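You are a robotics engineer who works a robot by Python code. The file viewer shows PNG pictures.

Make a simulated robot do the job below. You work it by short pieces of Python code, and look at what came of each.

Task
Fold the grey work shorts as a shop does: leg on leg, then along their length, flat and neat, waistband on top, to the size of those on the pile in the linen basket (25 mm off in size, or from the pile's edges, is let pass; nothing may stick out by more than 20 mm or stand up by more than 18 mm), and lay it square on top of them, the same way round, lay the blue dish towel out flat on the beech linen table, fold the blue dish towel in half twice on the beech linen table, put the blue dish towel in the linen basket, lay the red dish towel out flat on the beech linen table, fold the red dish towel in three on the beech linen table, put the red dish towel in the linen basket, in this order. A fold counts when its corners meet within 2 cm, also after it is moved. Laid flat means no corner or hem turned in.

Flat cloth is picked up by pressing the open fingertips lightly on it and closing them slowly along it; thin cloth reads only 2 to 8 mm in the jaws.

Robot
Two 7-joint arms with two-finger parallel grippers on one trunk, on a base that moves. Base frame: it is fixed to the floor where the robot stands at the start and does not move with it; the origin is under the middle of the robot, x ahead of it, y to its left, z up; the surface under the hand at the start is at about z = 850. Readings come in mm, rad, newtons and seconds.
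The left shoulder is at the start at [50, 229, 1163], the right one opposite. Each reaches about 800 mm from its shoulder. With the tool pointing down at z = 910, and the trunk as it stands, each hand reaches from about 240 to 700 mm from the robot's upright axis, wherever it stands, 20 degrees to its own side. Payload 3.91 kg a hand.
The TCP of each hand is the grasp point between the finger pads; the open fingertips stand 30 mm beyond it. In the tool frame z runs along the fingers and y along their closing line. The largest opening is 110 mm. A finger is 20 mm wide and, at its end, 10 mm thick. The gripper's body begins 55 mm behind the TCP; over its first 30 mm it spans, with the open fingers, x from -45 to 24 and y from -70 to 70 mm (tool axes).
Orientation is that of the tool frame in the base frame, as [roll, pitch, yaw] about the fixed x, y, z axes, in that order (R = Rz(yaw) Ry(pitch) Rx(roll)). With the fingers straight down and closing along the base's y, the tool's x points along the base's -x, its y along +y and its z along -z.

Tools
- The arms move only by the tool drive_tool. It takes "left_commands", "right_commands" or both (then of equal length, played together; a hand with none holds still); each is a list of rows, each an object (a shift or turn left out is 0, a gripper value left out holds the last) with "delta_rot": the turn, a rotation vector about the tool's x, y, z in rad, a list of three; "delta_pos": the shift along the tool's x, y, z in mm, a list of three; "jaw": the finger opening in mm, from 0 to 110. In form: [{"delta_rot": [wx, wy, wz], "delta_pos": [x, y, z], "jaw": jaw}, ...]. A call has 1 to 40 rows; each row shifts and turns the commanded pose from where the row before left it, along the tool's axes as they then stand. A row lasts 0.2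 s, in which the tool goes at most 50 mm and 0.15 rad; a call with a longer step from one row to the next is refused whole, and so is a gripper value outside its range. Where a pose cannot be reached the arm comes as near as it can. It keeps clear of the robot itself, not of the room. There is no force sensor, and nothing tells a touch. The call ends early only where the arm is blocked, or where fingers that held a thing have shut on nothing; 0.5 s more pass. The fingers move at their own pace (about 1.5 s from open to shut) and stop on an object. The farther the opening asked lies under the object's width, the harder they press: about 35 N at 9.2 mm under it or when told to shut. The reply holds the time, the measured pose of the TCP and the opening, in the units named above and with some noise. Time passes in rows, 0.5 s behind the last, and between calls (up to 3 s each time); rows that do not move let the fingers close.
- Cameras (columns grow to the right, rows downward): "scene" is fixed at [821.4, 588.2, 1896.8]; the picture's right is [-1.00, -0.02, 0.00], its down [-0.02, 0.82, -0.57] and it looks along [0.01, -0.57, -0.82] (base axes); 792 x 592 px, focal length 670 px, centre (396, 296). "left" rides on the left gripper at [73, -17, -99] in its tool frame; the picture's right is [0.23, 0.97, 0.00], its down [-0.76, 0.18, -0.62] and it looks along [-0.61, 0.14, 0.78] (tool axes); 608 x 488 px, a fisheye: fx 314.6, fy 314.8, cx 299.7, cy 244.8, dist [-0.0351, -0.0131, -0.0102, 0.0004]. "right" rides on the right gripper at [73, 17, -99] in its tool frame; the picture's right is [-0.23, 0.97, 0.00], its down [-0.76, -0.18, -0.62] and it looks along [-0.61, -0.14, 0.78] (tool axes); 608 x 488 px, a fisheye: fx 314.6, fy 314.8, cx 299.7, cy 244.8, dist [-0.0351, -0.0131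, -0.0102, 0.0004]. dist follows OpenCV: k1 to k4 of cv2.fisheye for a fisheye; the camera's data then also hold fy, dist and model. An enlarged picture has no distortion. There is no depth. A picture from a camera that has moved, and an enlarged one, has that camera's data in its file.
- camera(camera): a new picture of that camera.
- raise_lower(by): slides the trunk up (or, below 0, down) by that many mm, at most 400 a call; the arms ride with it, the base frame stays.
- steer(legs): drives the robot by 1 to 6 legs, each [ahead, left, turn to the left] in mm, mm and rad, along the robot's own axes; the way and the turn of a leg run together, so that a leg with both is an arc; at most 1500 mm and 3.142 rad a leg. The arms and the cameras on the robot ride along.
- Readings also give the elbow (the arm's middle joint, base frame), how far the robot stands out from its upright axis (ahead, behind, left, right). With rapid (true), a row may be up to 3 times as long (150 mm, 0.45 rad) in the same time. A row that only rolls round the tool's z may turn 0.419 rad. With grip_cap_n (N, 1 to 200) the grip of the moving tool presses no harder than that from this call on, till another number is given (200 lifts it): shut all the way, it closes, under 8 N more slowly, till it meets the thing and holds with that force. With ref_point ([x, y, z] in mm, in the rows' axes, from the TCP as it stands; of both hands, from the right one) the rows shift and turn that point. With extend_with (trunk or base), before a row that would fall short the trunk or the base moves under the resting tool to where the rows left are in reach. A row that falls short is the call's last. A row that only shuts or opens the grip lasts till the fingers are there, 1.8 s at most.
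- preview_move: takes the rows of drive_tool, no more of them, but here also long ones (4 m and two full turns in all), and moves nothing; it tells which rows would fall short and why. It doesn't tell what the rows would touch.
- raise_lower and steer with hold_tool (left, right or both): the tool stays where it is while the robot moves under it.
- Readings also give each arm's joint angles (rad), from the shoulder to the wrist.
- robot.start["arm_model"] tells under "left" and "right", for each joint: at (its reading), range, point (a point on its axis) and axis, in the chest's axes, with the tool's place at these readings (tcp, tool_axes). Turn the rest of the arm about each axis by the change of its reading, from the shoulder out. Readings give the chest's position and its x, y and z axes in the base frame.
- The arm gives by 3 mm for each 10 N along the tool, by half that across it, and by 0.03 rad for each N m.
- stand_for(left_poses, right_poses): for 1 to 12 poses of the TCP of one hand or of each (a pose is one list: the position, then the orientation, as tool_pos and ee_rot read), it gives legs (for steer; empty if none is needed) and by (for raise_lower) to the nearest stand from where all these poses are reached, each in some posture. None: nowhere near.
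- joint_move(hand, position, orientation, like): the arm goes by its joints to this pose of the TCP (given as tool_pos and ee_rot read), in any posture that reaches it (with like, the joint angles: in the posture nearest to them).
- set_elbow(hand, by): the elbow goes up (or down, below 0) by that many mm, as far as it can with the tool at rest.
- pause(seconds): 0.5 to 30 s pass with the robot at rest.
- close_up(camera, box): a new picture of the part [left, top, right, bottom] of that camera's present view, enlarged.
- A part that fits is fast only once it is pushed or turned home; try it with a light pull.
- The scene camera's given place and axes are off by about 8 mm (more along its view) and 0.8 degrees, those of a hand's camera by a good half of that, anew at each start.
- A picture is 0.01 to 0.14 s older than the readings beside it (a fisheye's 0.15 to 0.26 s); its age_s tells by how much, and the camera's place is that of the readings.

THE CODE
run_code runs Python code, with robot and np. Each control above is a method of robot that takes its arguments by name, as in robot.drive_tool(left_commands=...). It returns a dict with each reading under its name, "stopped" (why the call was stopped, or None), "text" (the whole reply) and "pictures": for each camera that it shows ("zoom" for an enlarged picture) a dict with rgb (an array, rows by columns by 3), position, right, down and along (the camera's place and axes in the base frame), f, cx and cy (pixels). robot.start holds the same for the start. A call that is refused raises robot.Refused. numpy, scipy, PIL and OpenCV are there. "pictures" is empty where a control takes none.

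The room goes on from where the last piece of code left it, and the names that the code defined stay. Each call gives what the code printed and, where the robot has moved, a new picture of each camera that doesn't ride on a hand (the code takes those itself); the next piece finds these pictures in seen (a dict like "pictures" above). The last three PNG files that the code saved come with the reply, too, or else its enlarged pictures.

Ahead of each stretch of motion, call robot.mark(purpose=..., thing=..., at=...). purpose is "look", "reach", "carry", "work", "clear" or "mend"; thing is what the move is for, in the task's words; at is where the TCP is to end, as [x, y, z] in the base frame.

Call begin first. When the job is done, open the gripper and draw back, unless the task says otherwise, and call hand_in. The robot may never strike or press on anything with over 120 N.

Request:
begin()

```text
The code runs in /workdir/runs/start0.
time_s: 0.0
left_tool_pos: [413.1, 64.8, 1191.2]
left_ee_rot: [-3.136, 0.007, -3.133]
left_gripper_width: 109.9
left_joint angles: [2.162, 0.415, -1.637, 1.604, -1.026, 1.717, -1.92]
left_elbow: [293.0, 335.8, 1325.1]
right_tool_pos: [408.9, -282.5, 1143.9]
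right_ee_rot: [-3.14, -0.004, 3.133]
right_gripper_width: 109.9
right_joint angles: [-0.384, 2.384, 0.543, 1.841, -0.848, 1.401, -2.545]
right_elbow: [152.9, -435.1, 1371.7]
trunk travel left (down, up): [-383.0, 120.0]
robot x, y, heading: [-2.0, -1.2, -0.0]
stands out: [460.0, 300.0, 400.0, 510.0]
chest position: [-0.1, -0.1, 1163.3]
chest axes: [[1.0, 0.0, 0.0], [0.0, 1.0, 0.0], [0.0, 0.0, 1.0]]
at 0 s; pictures: scene
```

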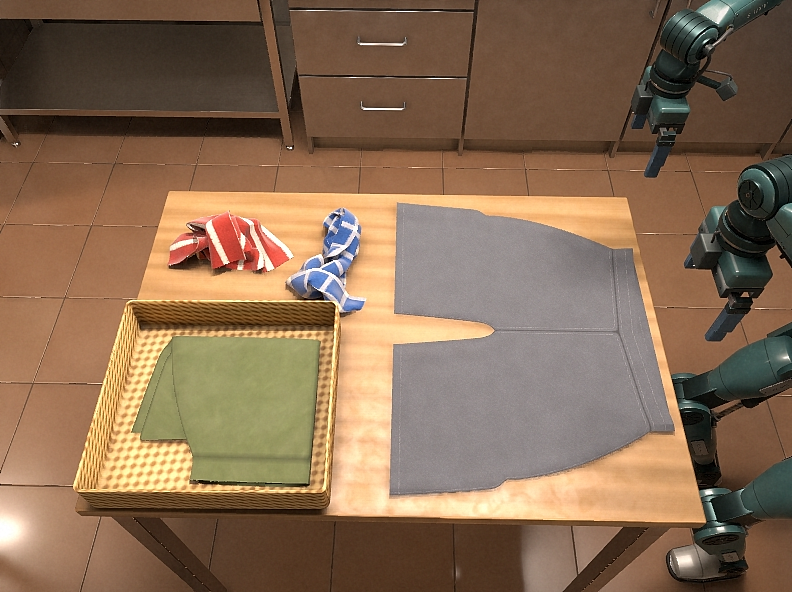

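```python
print({k:(v if k!='pictures' else None) for k,v in robot.start.items()})
from PIL import Image
P=robot.start['pictures']['scene']
print({k:v for k,v in P.items() if k!='rgb'})
for c in ['left','right']:
    r=robot.camera(camera=c); p=r['pictures'][c]
    print({k:v for k,v in p.items() if k!='rgb'})
    Image.fromarray(p['rgb']).save(f'{c}0.png')
r=robot.close_up(camera='scene',box=[60,280,360,520])
z=r['pictures']['zoom'];print({k:v for k,v in z.items() if k!='rgb'}, z['rgb'].shape)
Image.fromarray(z['rgb']).save('z0.png')
```

```text
{'stopped': None, 'text': 'time_s: 0.0\nleft_tool_pos: [413.1, 64.8, 1191.2]\nleft_ee_rot: [-3.136, 0.007, -3.133]\nleft_gripper_width: 109.9\nleft_joint angles: [2.162, 0.415, -1.637, 1.604, -1.026, 1.717, -1.92]\nleft_elbow: [293.0, 335.8, 1325.1]\nright_tool_pos: [408.9, -282.5, 1143.9]\nright_ee_rot: [-3.14, -0.004, 3.133]\nright_gripper_width: 109.9\nright_joint angles: [-0.384, 2.384, 0.543, 1.841, -0.848, 1.401, -2.545]\nright_elbow: [152.9, -435.1, 1371.7]\ntrunk travel left (down, up): [-383.0, 120.0]\nrobot x, y, heading: [-2.0, -1.2, -0.0]\nstands out: [460.0, 300.0, 400.0, 510.0]\nchest position: [-0.1, -0.1, 1163.3]\nchest axes: [[1.0, 0.0, 0.0], [0.0, 1.0, 0.0], [0.0, 0.0, 1.0]]', 'time_s': 0.0, 'left_tool_pos': [413.1, 64.8, 1191.2], 'left_ee_rot': [-3.136, 0.007, -3.133], 'left_gripper_width': 109.9, 'left_joint angles': [2.162, 0.415, -1.637, 1.604, -1.026, 1.717, -1.92], 'left_elbow': [293.0, 335.8, 1325.1], 'right_tool_pos': [408.9, -282.5, 1143.9], 'right_ee_rot': [-3.14, -0.004, 3.133], 'right_gripper_width': 109.9, 'right_joint angles': [-0.384, 2.384, 0.543, 1.841, -0.848, 1.401, -2.545], 'right_elbow': [152.9, -435.1, 1371.7], 'trunk travel left (down, up)': [-383.0, 120.0], 'robot x, y, heading': [-2.0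, -1.2, -0.0], 'stands out': [460.0, 300.0, 400.0, 510.0], 'chest position': [-0.1, -0.1, 1163.3], 'chest axes': [[1.0, 0.0, 0.0], [0.0, 1.0, 0.0], [0.0, 0.0, 1.0]], 'pictures': None, 'arm_model': {'left': {'at': [2.16211, 0.41591, -1.63625, 1.60466, -1.02643, 1.71723, -1.91986], 'range': [[-1.15192, 2.96706], [-0.40143, 2.56563], [-2.56563, 2.56563], [0.03491, 2.51327], [-2.86234, 2.86234], [-2.00713, 2.00713], [-3.00197, 3.00197]], 'point': [[50.0, 164.6, 0.0], [50.0, 229.0, 0.0], [120.6, 266.6, 47.4], [292.8, 336.0, 161.5], [341.4, 254.6, 186.5], [411.9, 65.7, 217.8], [412.2, 65.4, 162.8]], 'axis': [[0.0, -1.0, 0.0], [-0.5575, 0.0, 0.8302], [-0.7594, -0.4041, -0.51], [0.5344, 0.0599, -0.8431], [-0.3454, 0.9259, -0.1531], [0.9367, 0.3501, 0.0043], [-0.0066, 0.0054, 1.0]], 'slides': [False, False, False, False, False, False, False], 'tcp': [413.1, 64.7, 27.8], 'tool_axes': [[-0.9999, -0.0086, -0.0066], [-0.0086, 0.9999, -0.0055], [0.0066, -0.0054, -1.0]]}, 'right': {'at': [-0.3845, 2.3836, 0.5435, 1.84097, -0.84806, 1.4015, -2.54556], 'range': [[-1.15192, 2.96706], [-0.40143, 2.56563], [-2.56563, 2.56563], [0.03491, 2.51327], [-2.86234, 2.86234], [-2.00713, 2.00713], [-3.00197, 3.00197]], 'point': [[50.0, -164.6, 0.0], [50.0, -229.0, 0.0], [75.3, -292.9, 62.6], [153.0, -434.6, 208.9], [241.9, -393.5, 205.4], [409.3, -282.2, 170.5], [409.1, -282.3, 115.5]], 'axis': [[0.0, -1.0, 0.0], [-0.927, 0.0, 0.375], [0.2723, -0.6875, 0.6732], [-0.2587, 0.6215, 0.7394], [0.8205, 0.5454, -0.1714], [-0.5535, 0.8329, 0.0007], [-0.0028, -0.001, -1.0]], 'slides': [False, False, False, False, False, False, False], 'tcp': [408.8, -282.4, -19.5], 'tool_axes': [[-1.0, 0.0095, 0.0028], [0.0095, 1.0, -0.001], [-0.0028, -0.001, -1.0]]}}}
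{'position': array([ 821.4,  588.2, 1896.8]), 'right': array([-0.9998, -0.0195,  0.    ]), 'down': array([-0.016 ,  0.8184, -0.5744]), 'along': array([ 0.0112, -0.5743, -0.8185]), 'f': 669.7, 'cx': 396.0, 'cy': 296.0, 'age_s': 0.041}
{'position': array([ 339. ,   47.2, 1289.3]), 'right': array([-0.236 ,  0.9717, -0.0067]), 'down': array([0.7563, 0.188 , 0.6266]), 'along': array([ 0.6101,  0.1428, -0.7793]), 'f': 314.6, 'cx': 299.7, 'cy': 244.8, 'fy': 314.8, 'dist': array([-0.0351, -0.0131, -0.0102,  0.0004]), 'model': 'fisheye', 'age_s': 0.256}
{'position': array([ 336.2, -264.8, 1242.5]), 'right': array([ 0.236 ,  0.9717, -0.0018]), 'down': array([ 0.7622, -0.184 ,  0.6207]), 'along': array([ 0.6028, -0.1478, -0.784 ]), 'f': 314.6, 'cx': 299.7, 'cy': 244.8, 'fy': 314.8, 'dist': array([-0.0351, -0.0131, -0.0102,  0.0004]), 'model': 'fisheye', 'age_s': 0.196}
{'position': array([ 821.4,  588.2, 1896.8]), 'right': array([-0.9998, -0.0195,  0.    ]), 'down': array([-0.016 ,  0.8184, -0.5744]), 'along': array([ 0.0112, -0.5743, -0.8185]), 'f': 1652.0, 'cx': 854.8, 'cy': 39.5, 'age_s': 0.041} (592, 792, 3)
at 0 s; pictures: left0.png, right0.png, z0.png
```

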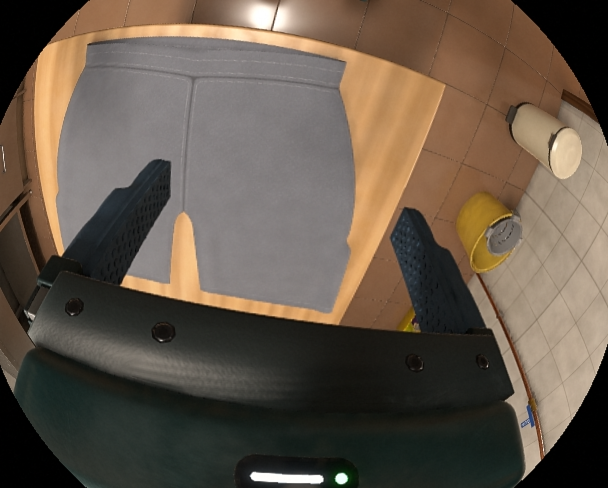

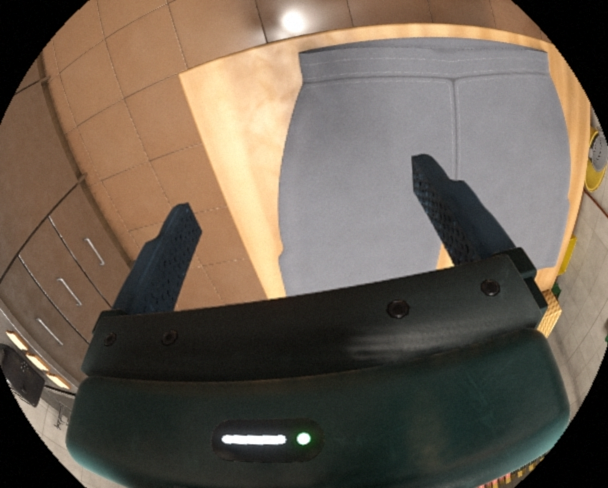

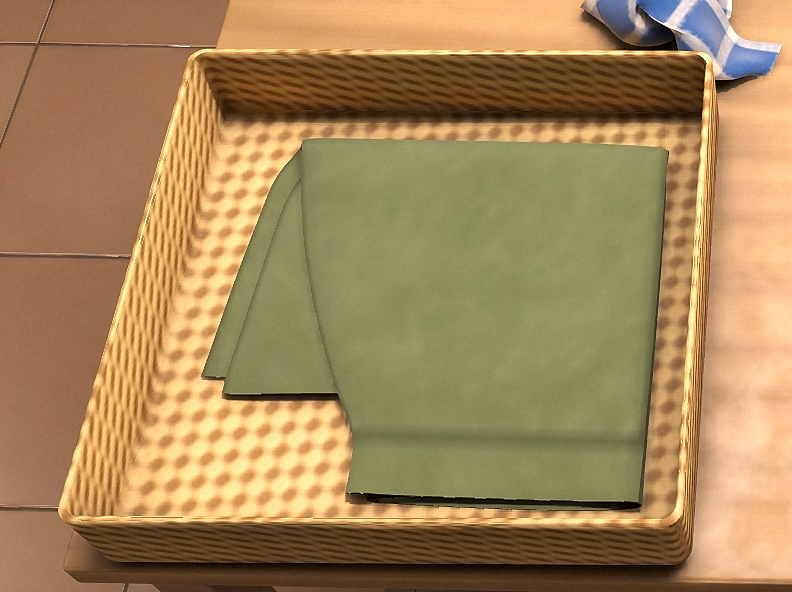

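```python
import cv2
from scipy.spatial.transform import Rotation as Rot
def ray(p,u,v):
    if p.get('model')=='fisheye':
        K=np.array([[p['f'],0,p['cx']],[0,p['fy'],p['cy']],[0,0,1]])
        x,y=cv2.fisheye.undistortPoints(np.array([[[u,v]]],float),K,np.array(p['dist'],float))[0,0]
    else:
        x=(u-p['cx'])/p['f']; y=(v-p['cy'])/p['f']
    d=x*np.array(p['right'])+y*np.array(p['down'])+np.array(p['along'])
    return d/np.linalg.norm(d)
def px2w(p,u,v,z=850):
    d=ray(p,u,v); o=np.array(p['position']); return o+d*(z-o[2])/d[2]
def w2px(p,X):
    X=np.asarray(X,float); d=X-np.array(p['position'])
    x=d@np.array(p['right']); y=d@np.array(p['down']); z=d@np.array(p['along'])
    if p.get('model')=='fisheye':
        r=np.hypot(x,y)+1e-9; th=np.arctan2(r,z); k=p['dist']
        td=th*(1+k[0]*th**2+k[1]*th**4+k[2]*th**6+k[3]*th**8)
        return np.stack([p['f']*td*x/r+p['cx'],p['fy']*td*y/r+p['cy']],-1)
    return np.stack([p['f']*x/z+p['cx'],p['f']*y/z+p['cy']],-1)
def topview(p,x0,x1,y0,y1,z=850,s=1.0,grid=50,name=None,pts=None):
    # picture: right = -x , down = +y (like the scene camera)
    xs=np.arange(x1,x0,-1/s); ys=np.arange(y0,y1,1/s)
    X,Y=np.meshgrid(xs,ys); W=np.stack([X,Y,np.full_like(X,z)],-1)
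    uv=w2px(p,W).astype(np.float32)
    im=cv2.remap(np.ascontiguousarray(p['rgb']),uv[...,0],uv[...,1],cv2.INTER_CUBIC)
    if grid:
        ov=im.copy()
        for x in range(int(np.ceil(x0/grid))*grid,int(x1)+1,grid):
            c=int(round((x1-x)*s)); cv2.line(ov,(c,0),(c,im.shape[0]),(0,255,255),1)
        for y in range(int(np.ceil(y0/grid))*grid,int(y1)+1,grid):
            c=int(round((y-y0)*s)); cv2.line(ov,(0,c),(im.shape[1],c),(0,255,255),1)
        im=cv2.addWeighted(ov,0.3,im,0.7,0)
        for x in range(int(np.ceil(x0/grid))*grid,int(x1)+1,grid):
            c=int(round((x1-x)*s)); cv2.putText(im,str(x),(c-15,12),0,0.38,(255,255,255),1)
        for y in range(int(np.ceil(y0/grid))*grid,int(y1)+1,grid):
            c=int(round((y-y0)*s)); cv2.putText(im,str(y),(2,c+4),0,0.38,(255,255,255),1)
    if pts is not None:
        for q in pts: cv2.circle(im,(int(round((x1-q[0])*s)),int(round((q[1]-y0)*s))),3,(255,0,255),-1)
    if name: Image.fromarray(im).save(name)
    return im
S0=robot.camera(camera='scene')['pictures']['scene']
topview(S0,250,1400,-550,350,s=1.0,name='top.png')
for n,(u,v) in dict(t1=(168,191),t2=(626,197),t3=(705,524),t4=(76,510),wbR=(632,248),wbL=(674,432),hemRo=(397,203),hemRi=(394,313),hemLi=(393,344),hemLo=(390,494),crotch=(494,331)).items():
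    print(n,px2w(S0,u,v).round(0))
Z0=z
topview(Z0,880,1380,-180,330,z=865,s=1.8,name='pile.png')
```

```text
t1 [1330. -412.  850.]
t2 [ 351. -413.  850.]
t3 [351. 274. 850.]
t4 [1327.  271.  850.]
wbR [ 364. -273.  850.]
wbL [366. 122. 850.]
hemRo [ 838. -387.  850.]
hemRi [ 839. -107.  850.]
hemLi [839. -40. 850.]
hemLo [838. 236. 850.]
crotch [654. -71. 850.]
at 0 s; pictures: top.png, pile.png
```

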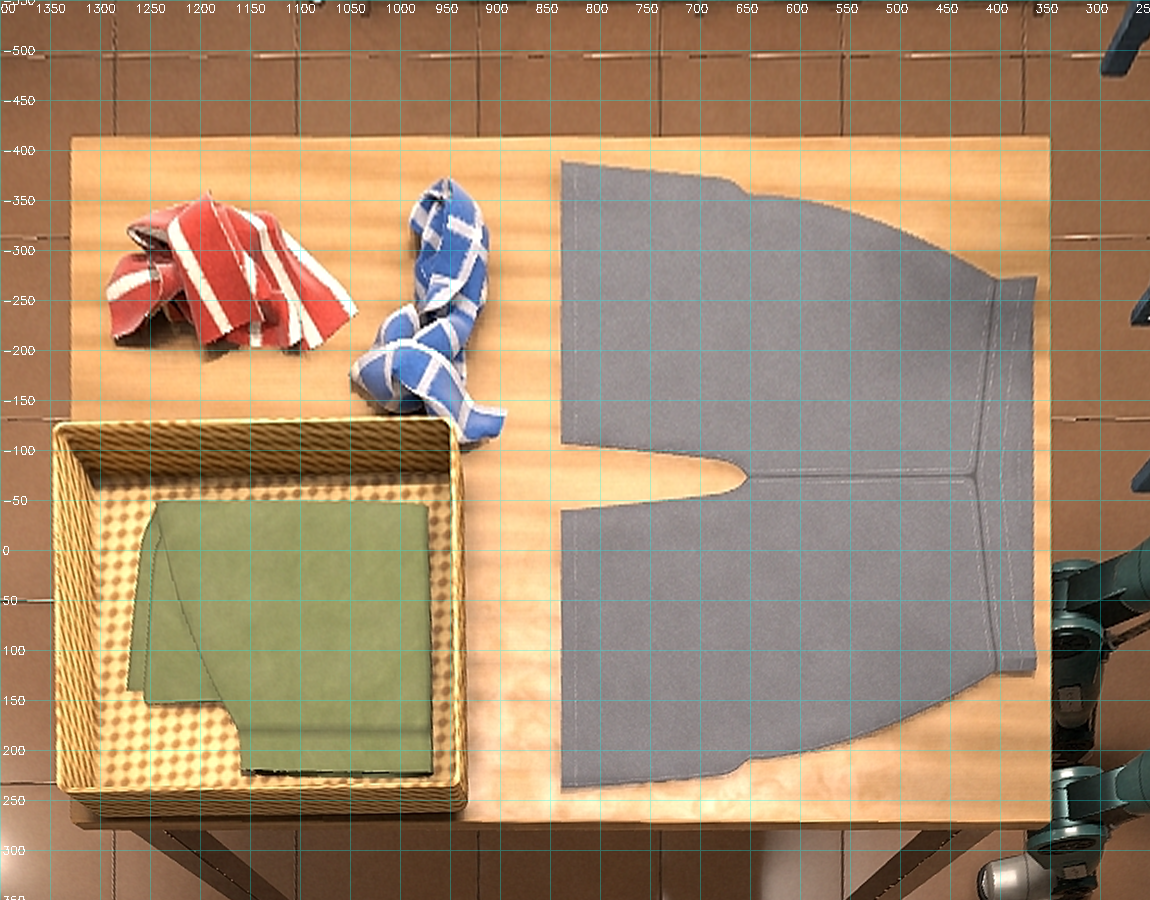

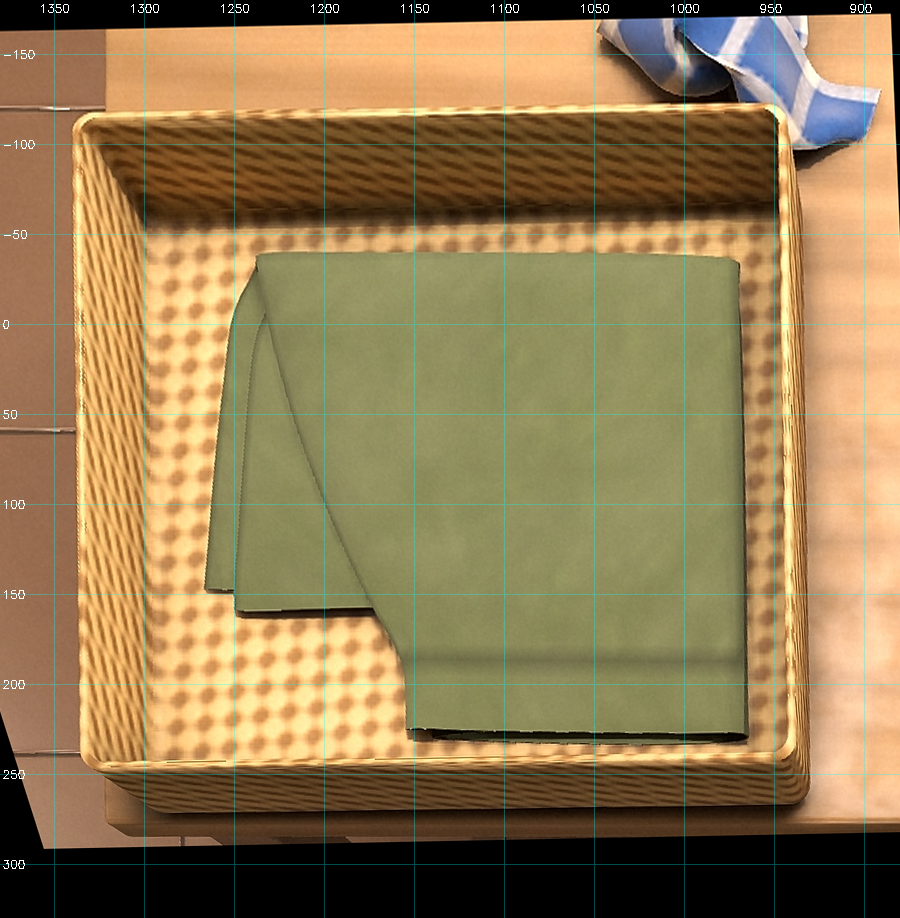

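```python
def zoom(cam,box,name=None):
    z=robot.close_up(camera=cam,box=box)['pictures']['zoom']
    if name: Image.fromarray(z['rgb']).save(name)
    return z
zoom('scene',[540,220,792,480],'a.png')
zoom('scene',[155,185,385,325],'b.png')
zoom('scene',[600,330,792,592],'c.png')
print('cabinet',px2w(S0,400,152,0),px2w(S0,290,148,0),'toe',px2w(S0,668,560,30),px2w(S0,672,400,450))
```

```text
cabinet [  845.05902539 -1459.7962444      0.        ] [ 1295.85751715 -1474.57844961     0.        ] toe [104.68432533 124.4148182   30.        ] [ 178.52977289 -137.42197656  450.        ]
at 0 s; pictures: a.png, b.png, c.png
```

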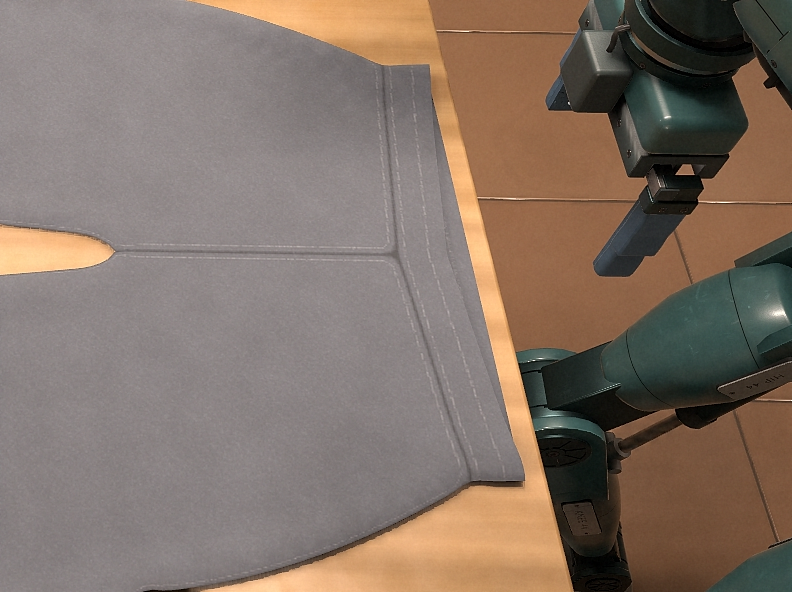

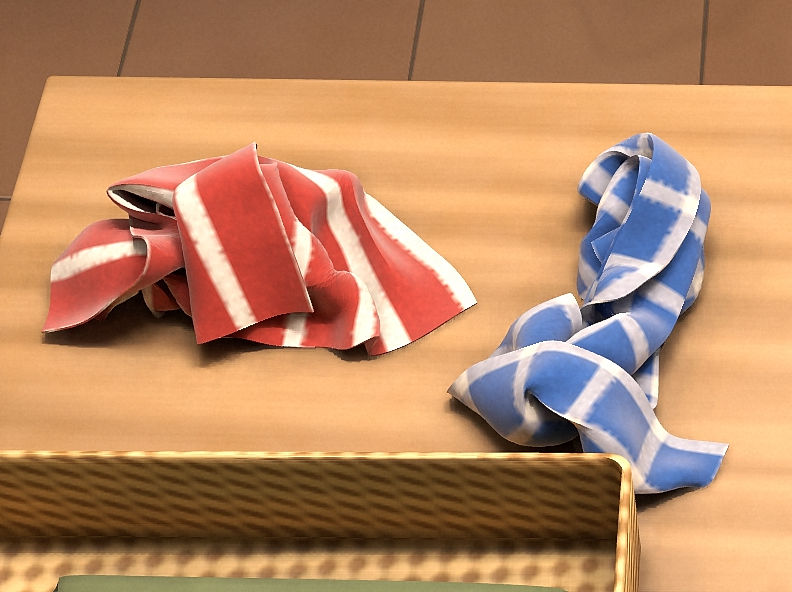

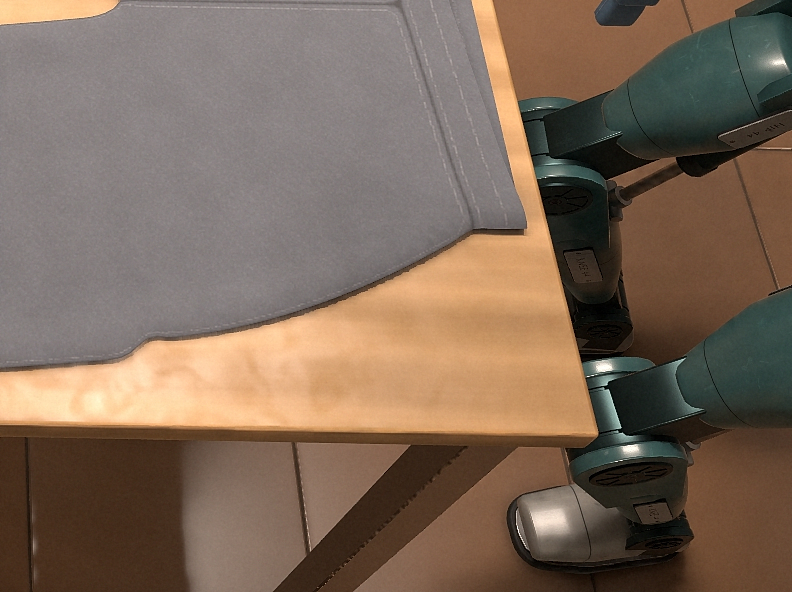

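```python
L0=robot.camera(camera='left')['pictures']['left']; R0=robot.camera(camera='right')['pictures']['right']
topview(L0,300,900,-450,330,s=1.3,name='a.png');topview(R0,300,900,-450,330,s=1.3,name='b.png');topview(S0,300,900,-450,330,s=1.3,name='c.png')
```

```text
at 0 s; pictures: a.png, b.png, c.png
```

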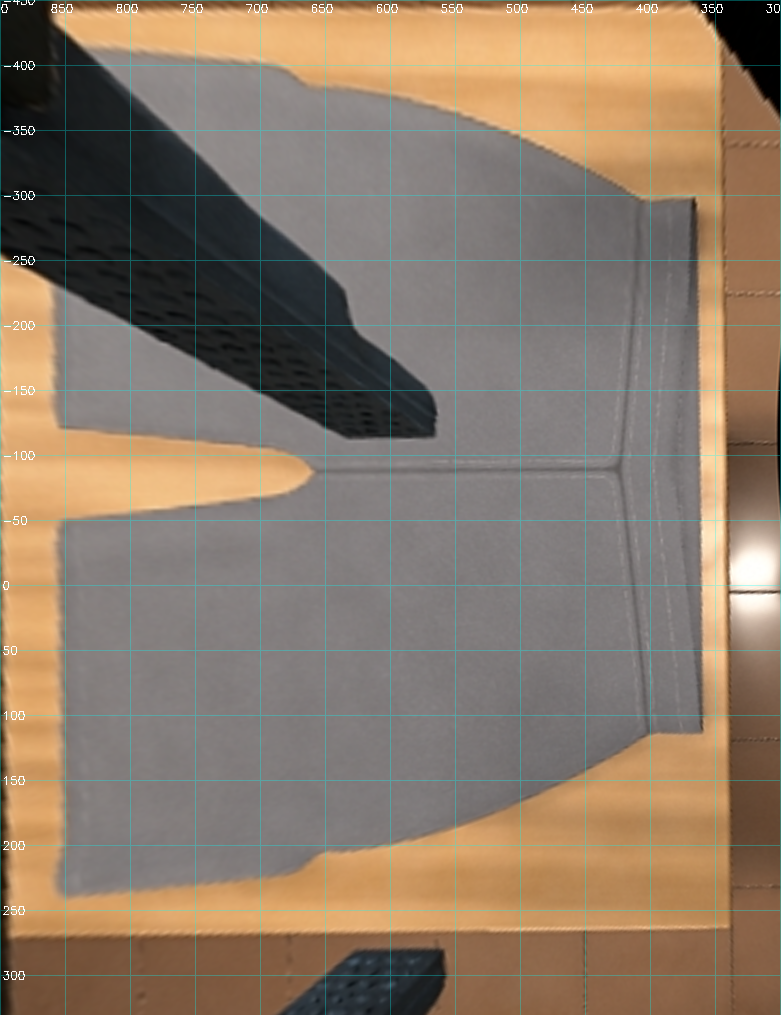

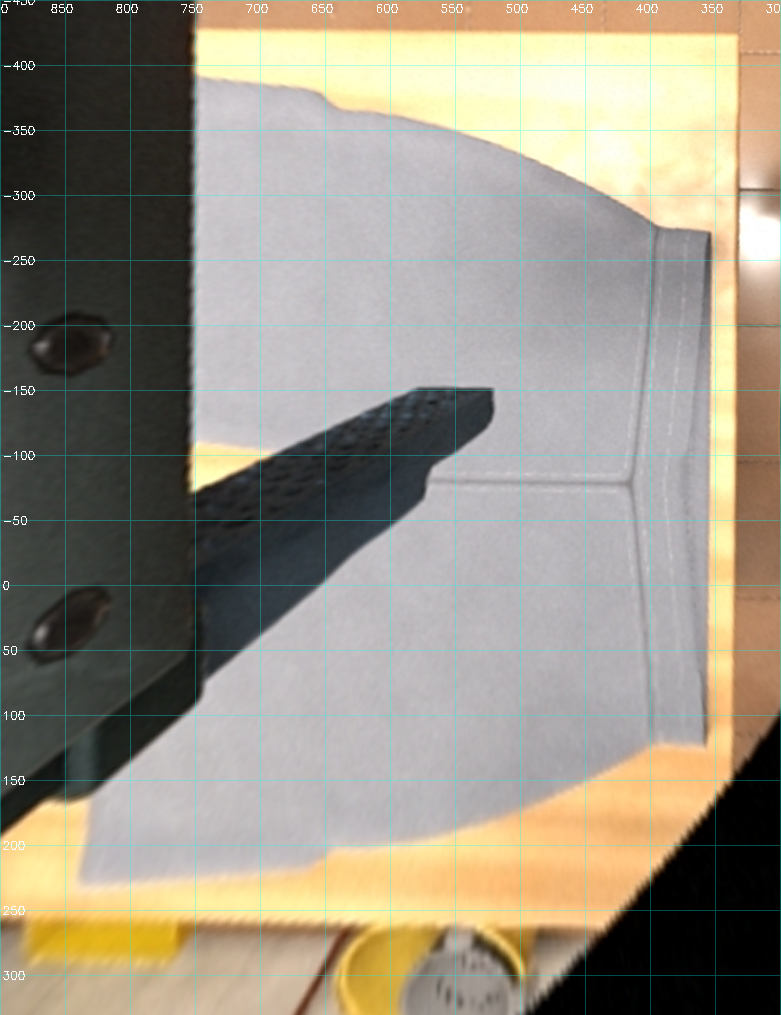

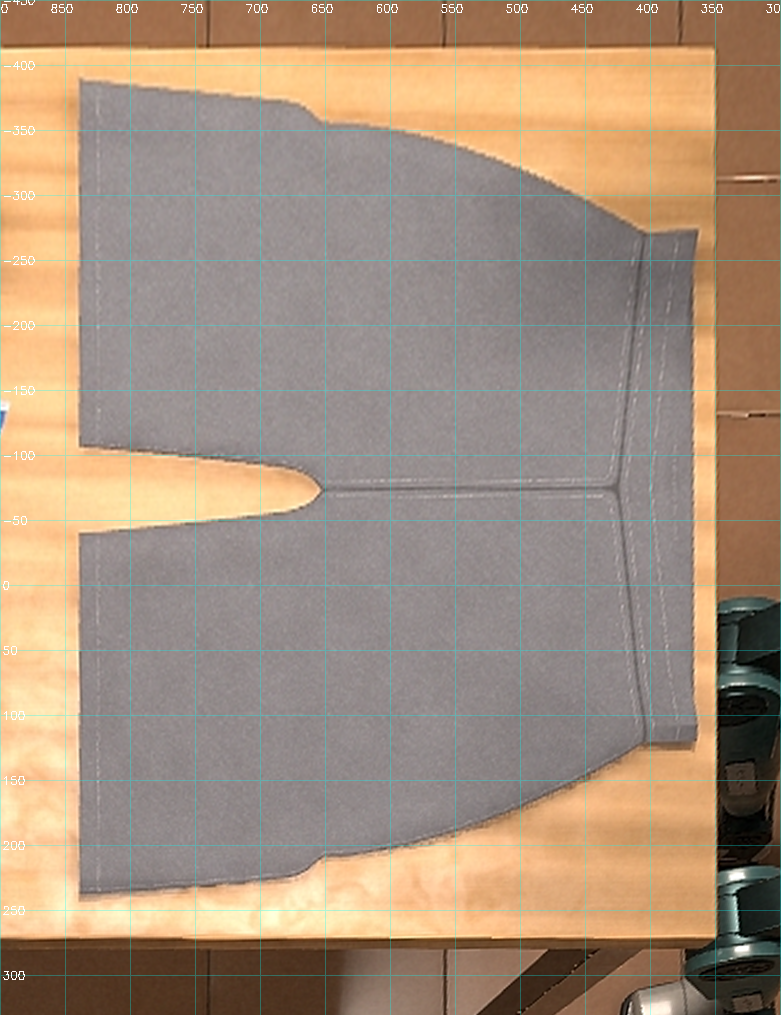

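```python
st=robot.start
def Rm(e): return Rot.from_euler('xyz',e).as_matrix()
def tipcorners(pos,e,w):
    R=Rm(e); out=[]
    for sy in (-1,1):
        for dy in (0,10):
            for sx in (-10,10):
                out.append(np.array(pos)+R@np.array([sx,sy*(w/2+dy),30]))
    return np.array(out)
for h,box,nm in (('left',[670,240,792,350],'a.png'),('right',[610,90,720,190],'b.png')):
    z=zoom('scene',box); im=z['rgb'].copy()
    uv=w2px(z,tipcorners(st[h+'_tool_pos'],st[h+'_ee_rot'],110)); print(h,uv.round(0).tolist())
    for q in uv: cv2.circle(im,tuple(int(round(a)) for a in q),2,(255,255,0),-1)
    Image.fromarray(im).save(nm); globals()['ZF_'+h]=z
```

```text
left [[246.0, 128.0], [324.0, 129.0], [237.0, 97.0], [314.0, 98.0], [356.0, 491.0], [439.0, 492.0], [366.0, 527.0], [450.0, 528.0]]
right [[233.0, 196.0], [301.0, 197.0], [227.0, 173.0], [295.0, 174.0], [303.0, 461.0], [376.0, 462.0], [310.0, 486.0], [383.0, 487.0]]
at 0 s; pictures: a.png, b.png
```

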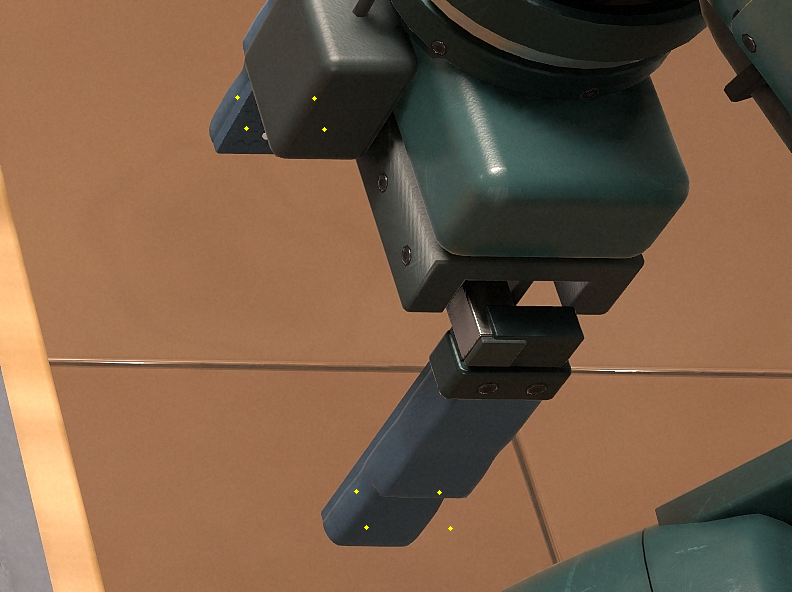

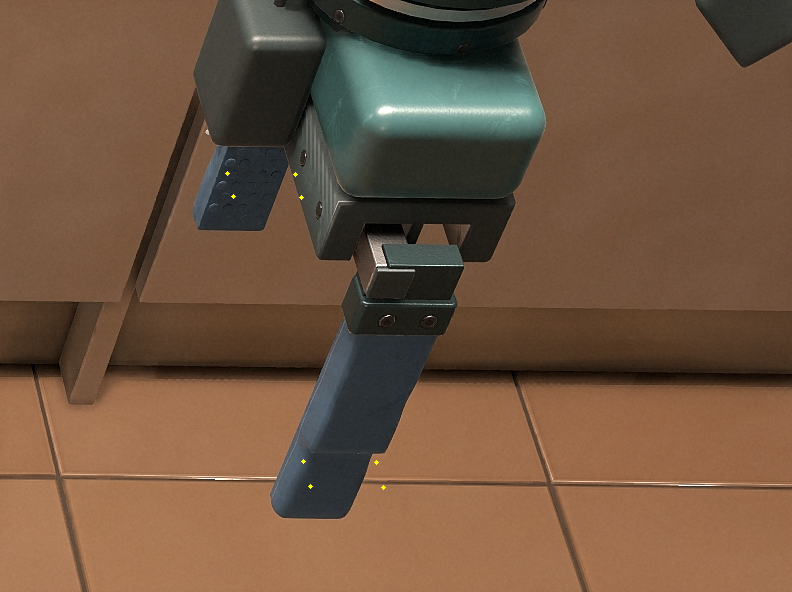

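```python
from scipy.optimize import least_squares
def adj(p,d):
    # d: 3 shift (camera axes), 3 rot (camera axes)
    q=dict(p); A=np.stack([p['right'],p['down'],p['along']],1).astype(float)
    u,_,vt=np.linalg.svd(A); A=u@vt
    q['position']=np.array(p['position'])+A@d[:3]
    B=A@Rot.from_rotvec(d[3:]).as_matrix()
    q['right'],q['down'],q['along']=B[:,0],B[:,1],B[:,2]
    return q
def tv(c,r): return np.array([900-c/1.3,-450+r/1.3,850])
obs={'L':dict(tL=(729,928),wL=(703,733),wR=(695,198),T=(620,468),cr=(315,472),hLo=(57,897),hLi=(59,520),hRi=(59,427)),
 'R':dict(tR=(738,34),wR=(711,232),wL=(706,745),T=(631,485),hLo=(78,886)),
 'S':dict(tR=(714,48),tL=(715,938),wR=(698,229),wL=(697,741),T=(617,488),cr=(321,491),hLo=(79,893),hLi=(79,533),hRi=(79,446))}
cams={'L':L0,'R':R0,'S':S0}
names=list(obs['S'])
opx={c:{n:w2px(cams[c],tv(*v)) for n,v in o.items()} for c,o in obs.items()}
tl=tipcorners(st['left_tool_pos'],st['left_ee_rot'],110); tr=tipcorners(st['right_tool_pos'],st['right_ee_rot'],110)
fobs=[(ZF_left,tl[0],(215,153),0),(ZF_left,tl[6],(329,547),0),(ZF_left,tl[7],(412,547),0),(ZF_right,tr[0],(198,230),1),(ZF_right,tr[1],(264,230),1),(ZF_right,tr[6],(276,519),1),(ZF_right,tr[7],(347,519),1)]
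# table far corners (scene only): rectangle in the level plane
def res(v):
    d={'L':v[0:6],'R':v[6:12],'S':v[12:18]}; zt,zs=v[18],v[19]; ho=v[20:26].reshape(2,3); XY=v[26:].reshape(-1,2)
    r=[]
    for c in 'LRS':
        q=adj(cams[c],d[c]); s=1 if c=='S' else .55
        if c!='S': q['position']=q['position']+ho['LR'.index(c)]
        r+=list(d[c][:3]/(5*s))+list(d[c][3:]/(0.009*s))
        for n,uv in opx[c].items():
            X=np.r_[XY[names.index(n)],zt if n[0]=='t' else zs]
            r+=list((w2px(q,X)-uv)/0.8)
    for z,X,uv,i in fobs: r+=list((w2px(adj(z,d['S']),X+ho[i])-uv)/5)
    r+=list(ho.ravel()/2.5)+[(zt-850)/6,(zs-zt-6)/3]
    return np.array(r)
v0=np.r_[np.zeros(18),850,855,np.zeros(6),np.array([tv(*obs['S'][n])[:2] for n in names]).ravel()]
sol=least_squares(res,v0); v=sol.x
np.set_printoptions(suppress=True,precision=3,linewidth=160)
print(sol.cost,len(sol.fun)); print(v[:18].reshape(3,6),v[18:20],v[20:26]); print(dict(zip(names,v[26:].reshape(-1,2).round(1).tolist())))
DC={'left':v[0:6],'right':v[6:12],'scene':v[12:18]}
def cam(c): return adj(robot.camera(camera=c)['pictures'][c],DC[c])
def zoom(c,box,name=None):
    z=robot.close_up(camera=c,box=[int(b) for b in box])['pictures']['zoom']
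    if name: Image.fromarray(z['rgb']).save(name)
    return adj(z,DC[c])
S=cam('scene')
topview(S,250,1400,-550,350,z=v[18],s=1.0,name='top.png');
```

```text
24.74666341075928 84
[[ 4.311 -2.969  4.752 -0.     0.     0.011]
 [-2.047  4.538 -0.988 -0.003  0.006 -0.007]
 [ 1.649 -1.264 -5.039  0.006  0.004  0.002]] [850.561 858.423] [-0.396 -1.085 -1.789  0.817  0.629  0.479]
{'tR': [338.1, -427.4], 'tL': [340.7, 266.6], 'wR': [357.9, -275.0], 'wL': [357.8, 117.3], 'T': [417.2, -79.6], 'cr': [644.7, -77.8], 'hLo': [835.2, 232.9], 'hLi': [832.8, -44.5], 'hRi': [832.2, -112.5]}
at 0 s; pictures: top.png
```

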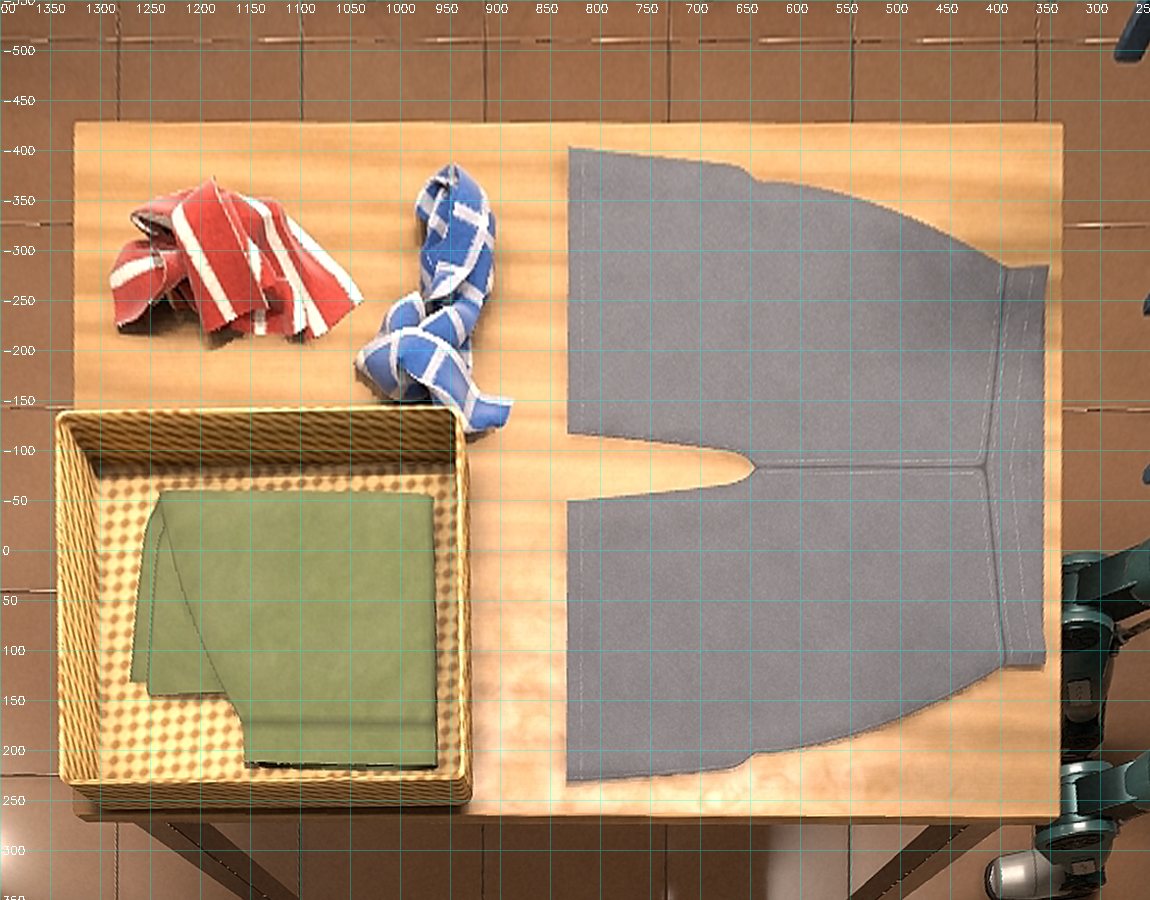

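```python
za=zoom('scene',[115,325,250,455],'a.png'); zb=zoom('scene',[170,420,345,520],'b.png'); zc=zoom('scene',[240,295,360,400],'c.png')
```

```text
at 0 s; pictures: a.png, b.png, c.png
```

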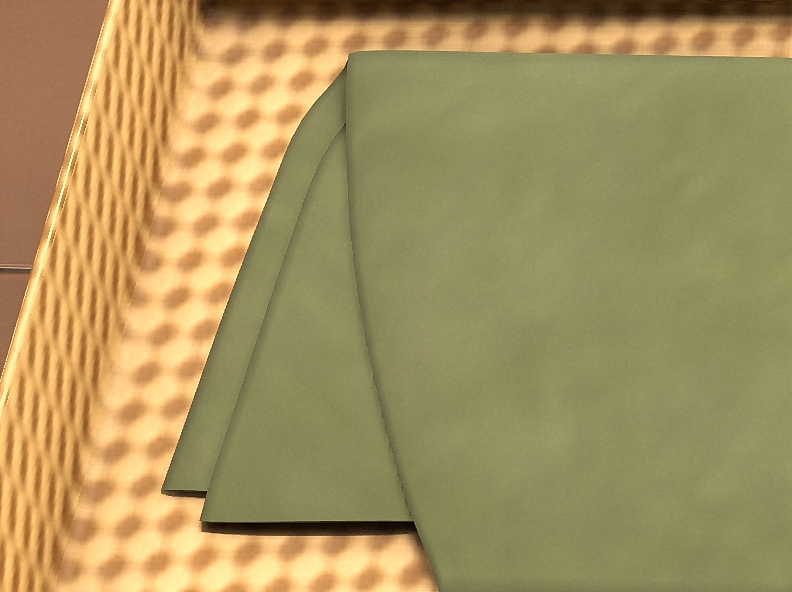

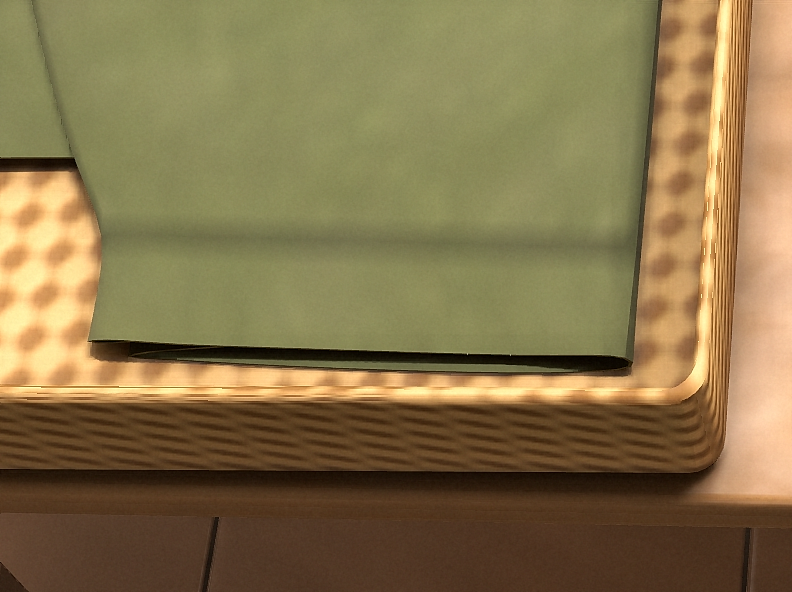

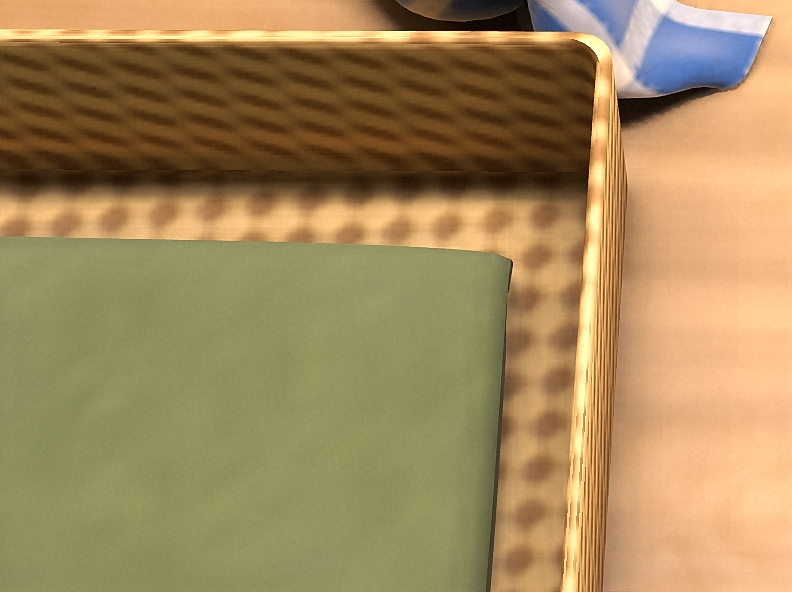

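```python
L=cam('left');R=cam('right')
topview(L,-600,2200,-200,2200,z=0,s=0.33,grid=200,name='a.png');topview(R,-600,2200,-1800,2200,z=0,s=0.25,grid=200,name='b.png')
topview(S,-300,2600,-1800,600,z=0,s=0.33,grid=200,name='c.png');
```

```text
at 0 s; pictures: a.png, b.png, c.png
```

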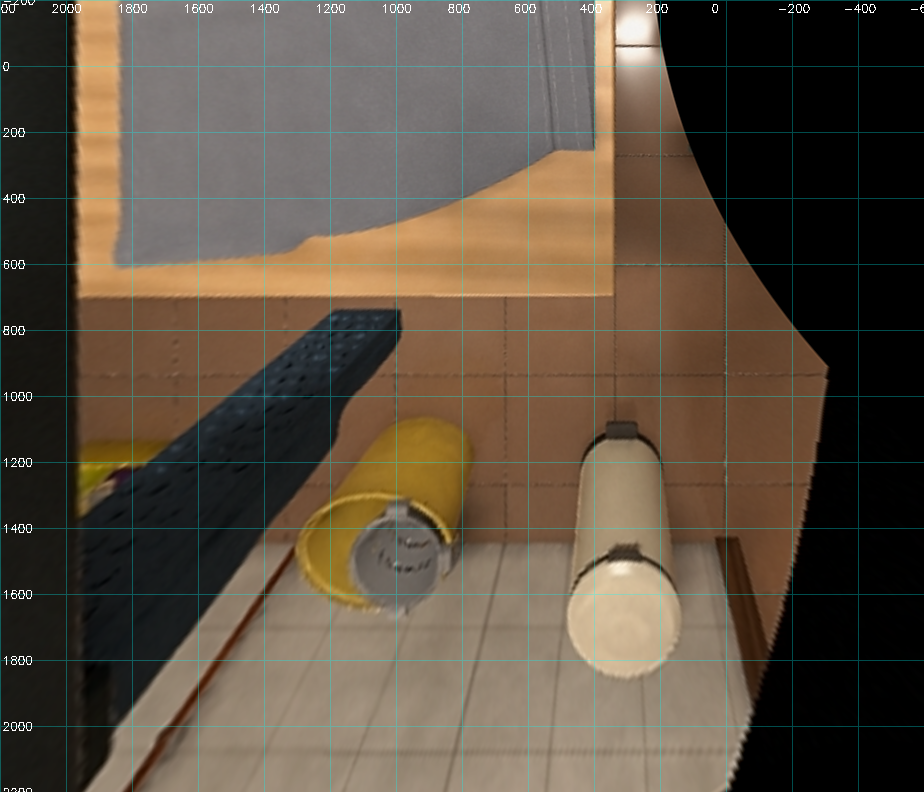

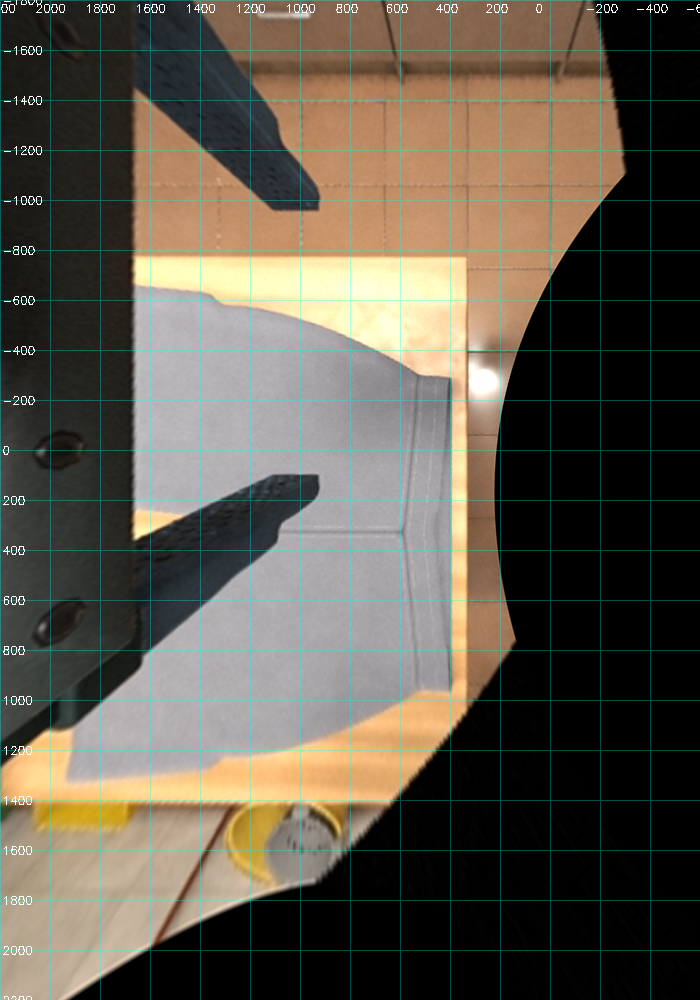

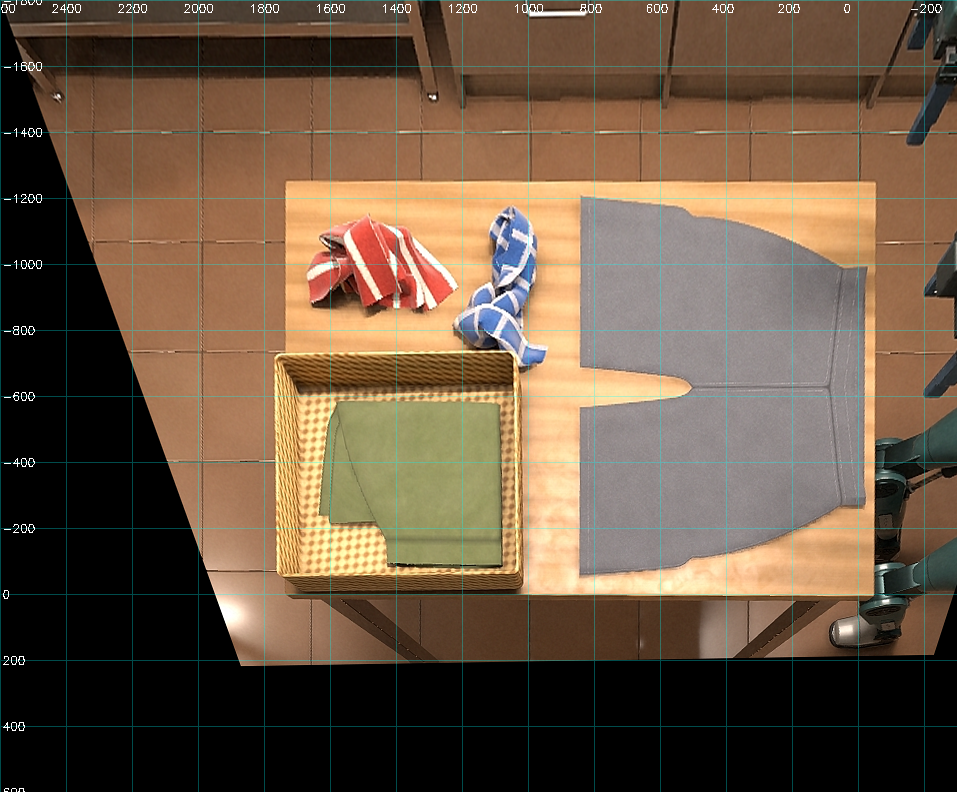

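```python
AM=robot.start['arm_model']
def fk(h,q,full=False):
    m=AM[h]; Rr=np.eye(3); t=np.zeros(3); pts=[]
    for i in range(7):
        p=np.array(m['point'][i]); a=np.array(m['axis'][i]); a=a/np.linalg.norm(a)
        pts.append(Rr@p+t)
        Ri=Rot.from_rotvec(a*(q[i]-m['at'][i])).as_matrix()
        t=t+Rr@(p-Ri@p); Rr=Rr@Ri
    T=np.array(m['tool_axes']).T
    out=(Rr@np.array(m['tcp'])+t,Rr@T)
    return out+(np.array(pts),) if full else out
for h in AM:
    P_=np.array(AM[h]['point']); print(h,np.linalg.norm(P_[3]-P_[1]),np.linalg.norm(P_[5]-P_[3]),np.linalg.norm(np.array(AM[h]['tcp'])-P_[5]))
    print(fk(h,AM[h]['at'])[1],Rm(st[h+'_ee_rot']))
def Rz(a): return Rot.from_euler('z',a,degrees=True).as_matrix()
def ik(h,pos,Rt,base,q0,w=0.02):
    # base = x,y,heading(deg),chest z
    B=Rz(base[2]); pl=B.T@(np.array(pos)-np.array([base[0],base[1],base[3]])); Rl=B.T@Rt
    rg=np.array(AM[h]['range']); q0=np.clip(q0,rg[:,0]+.031,rg[:,1]-.031)
    def f(q):
        p,R_=fk(h,q); return np.r_[(p-pl)/10,Rot.from_matrix(R_@Rl.T).as_rotvec()*20,w*(q-q0)]
    s=least_squares(f,q0,bounds=(rg[:,0]+.03,rg[:,1]-.03)); 
    return s.x,np.linalg.norm(s.fun[:3])*10,np.linalg.norm(s.fun[3:6])/20
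def ori(az,tilt=0,taz=0):
    # az: azimuth (deg) of the tool's -x (side opposite to the camera) with fingers down; tilt: fingers lean to point toward azimuth taz
    R0_=Rz(az)@np.diag([-1.,1,-1])
    ax=np.array([np.sin(np.radians(taz)),-np.cos(np.radians(taz)),0])
    return Rot.from_rotvec(ax*np.radians(tilt)).as_matrix()@R0_
def eul(R_): return Rot.from_matrix(R_).as_euler('xyz')
print(ori(0,45,0)[:,2])
def tcp_of(tip,R_): return np.array(tip,float)-30*R_[:,2]
for az in (-90,90):
  for tilt in (30,45,55):
    Rl=ori(az,tilt,-90)
    pl=list(tcp_of([810,-380,853],Rl))+list(eul(Rl)); pr=list(tcp_of([385,-260,853],Rl))+list(eul(Rl))
    r=robot.stand_for(left_poses=[pl],right_poses=[pr]); print(az,tilt,r['text'] if r else r)
```

```text
left 310.61727253969633 300.6935150614326 190.00642094413547
[[-1.    -0.009  0.007]
 [-0.009  1.    -0.005]
 [-0.007 -0.005 -1.   ]] [[-1.    -0.009  0.007]
 [-0.009  1.    -0.006]
 [-0.007 -0.006 -1.   ]]
right 310.6759887728693 300.64931398558025 190.0007631563621
[[-1.     0.009 -0.003]
 [ 0.009  1.    -0.001]
 [ 0.003 -0.001 -1.   ]] [[-1.     0.009 -0.004]
 [ 0.009  1.    -0.002]
 [ 0.004 -0.002 -1.   ]]
[ 0.707  0.    -0.707]
-90 30 legs: [[150.0, -75.0, 0.0], [0.0, 0.0, -1.047]]
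by: -200.0
-90 45 legs: None
by: None
-90 55 legs: None
by: None
90 30 legs: [[150.0, -75.0, 0.0], [0.0, 0.0, -1.047]]
by: -200.0
90 45 legs: None
by: None
90 55 legs: None
by: None
at 0 s; pictures: scene
```

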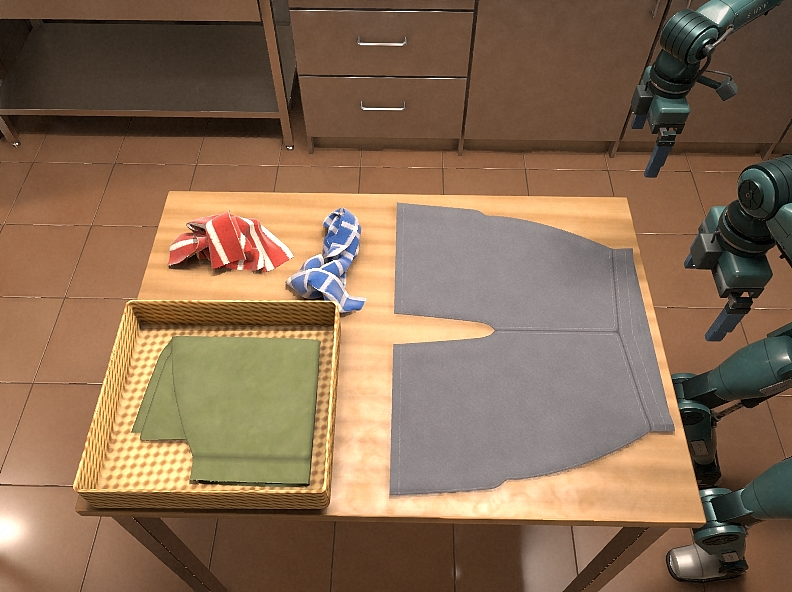

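```python
def px2y(p,u,v,y):
    d=ray(p,u,v); o=np.array(p['position']); return o+d*(y-o[1])/d[1]
for (u,v) in [(792,325),(760,340),(700,378),(672,380),(792,385)]: print('R leg',(u,v),px2y(S,u,v,-135).round(0))
for (u,v) in [(792,458),(750,485),(700,492),(792,520)]: print('L leg',(u,v),px2y(S,u,v,135).round(0))
for v_ in (150,200,250,300,350,400,450): print(v_,px2y(S,792,v_,0).round(0))
zoom('scene',[640,0,792,300],'a.png');zoom('scene',[40,490,260,592],'b.png');
```

```text
R leg (792, 325) [  54. -135.  802.]
R leg (760, 340) [  91. -135.  745.]
R leg (700, 378) [ 152. -135.  583.]
R leg (672, 380) [ 210. -135.  572.]
R leg (792, 385) [ -65. -135.  557.]
L leg (792, 458) [137. 135. 793.]
L leg (750, 485) [151. 135. 658.]
L leg (700, 492) [230. 135. 615.]
L leg (792, 520) [-28. 135. 451.]
150 [ 372.    0. 1372.]
200 [ 333.    0. 1290.]
250 [ 286.    0. 1193.]
300 [ 229.    0. 1076.]
350 [159.   0. 931.]
400 [ 71.   0. 747.]
450 [-44.   0. 509.]
at 0 s; pictures: a.png, b.png
```

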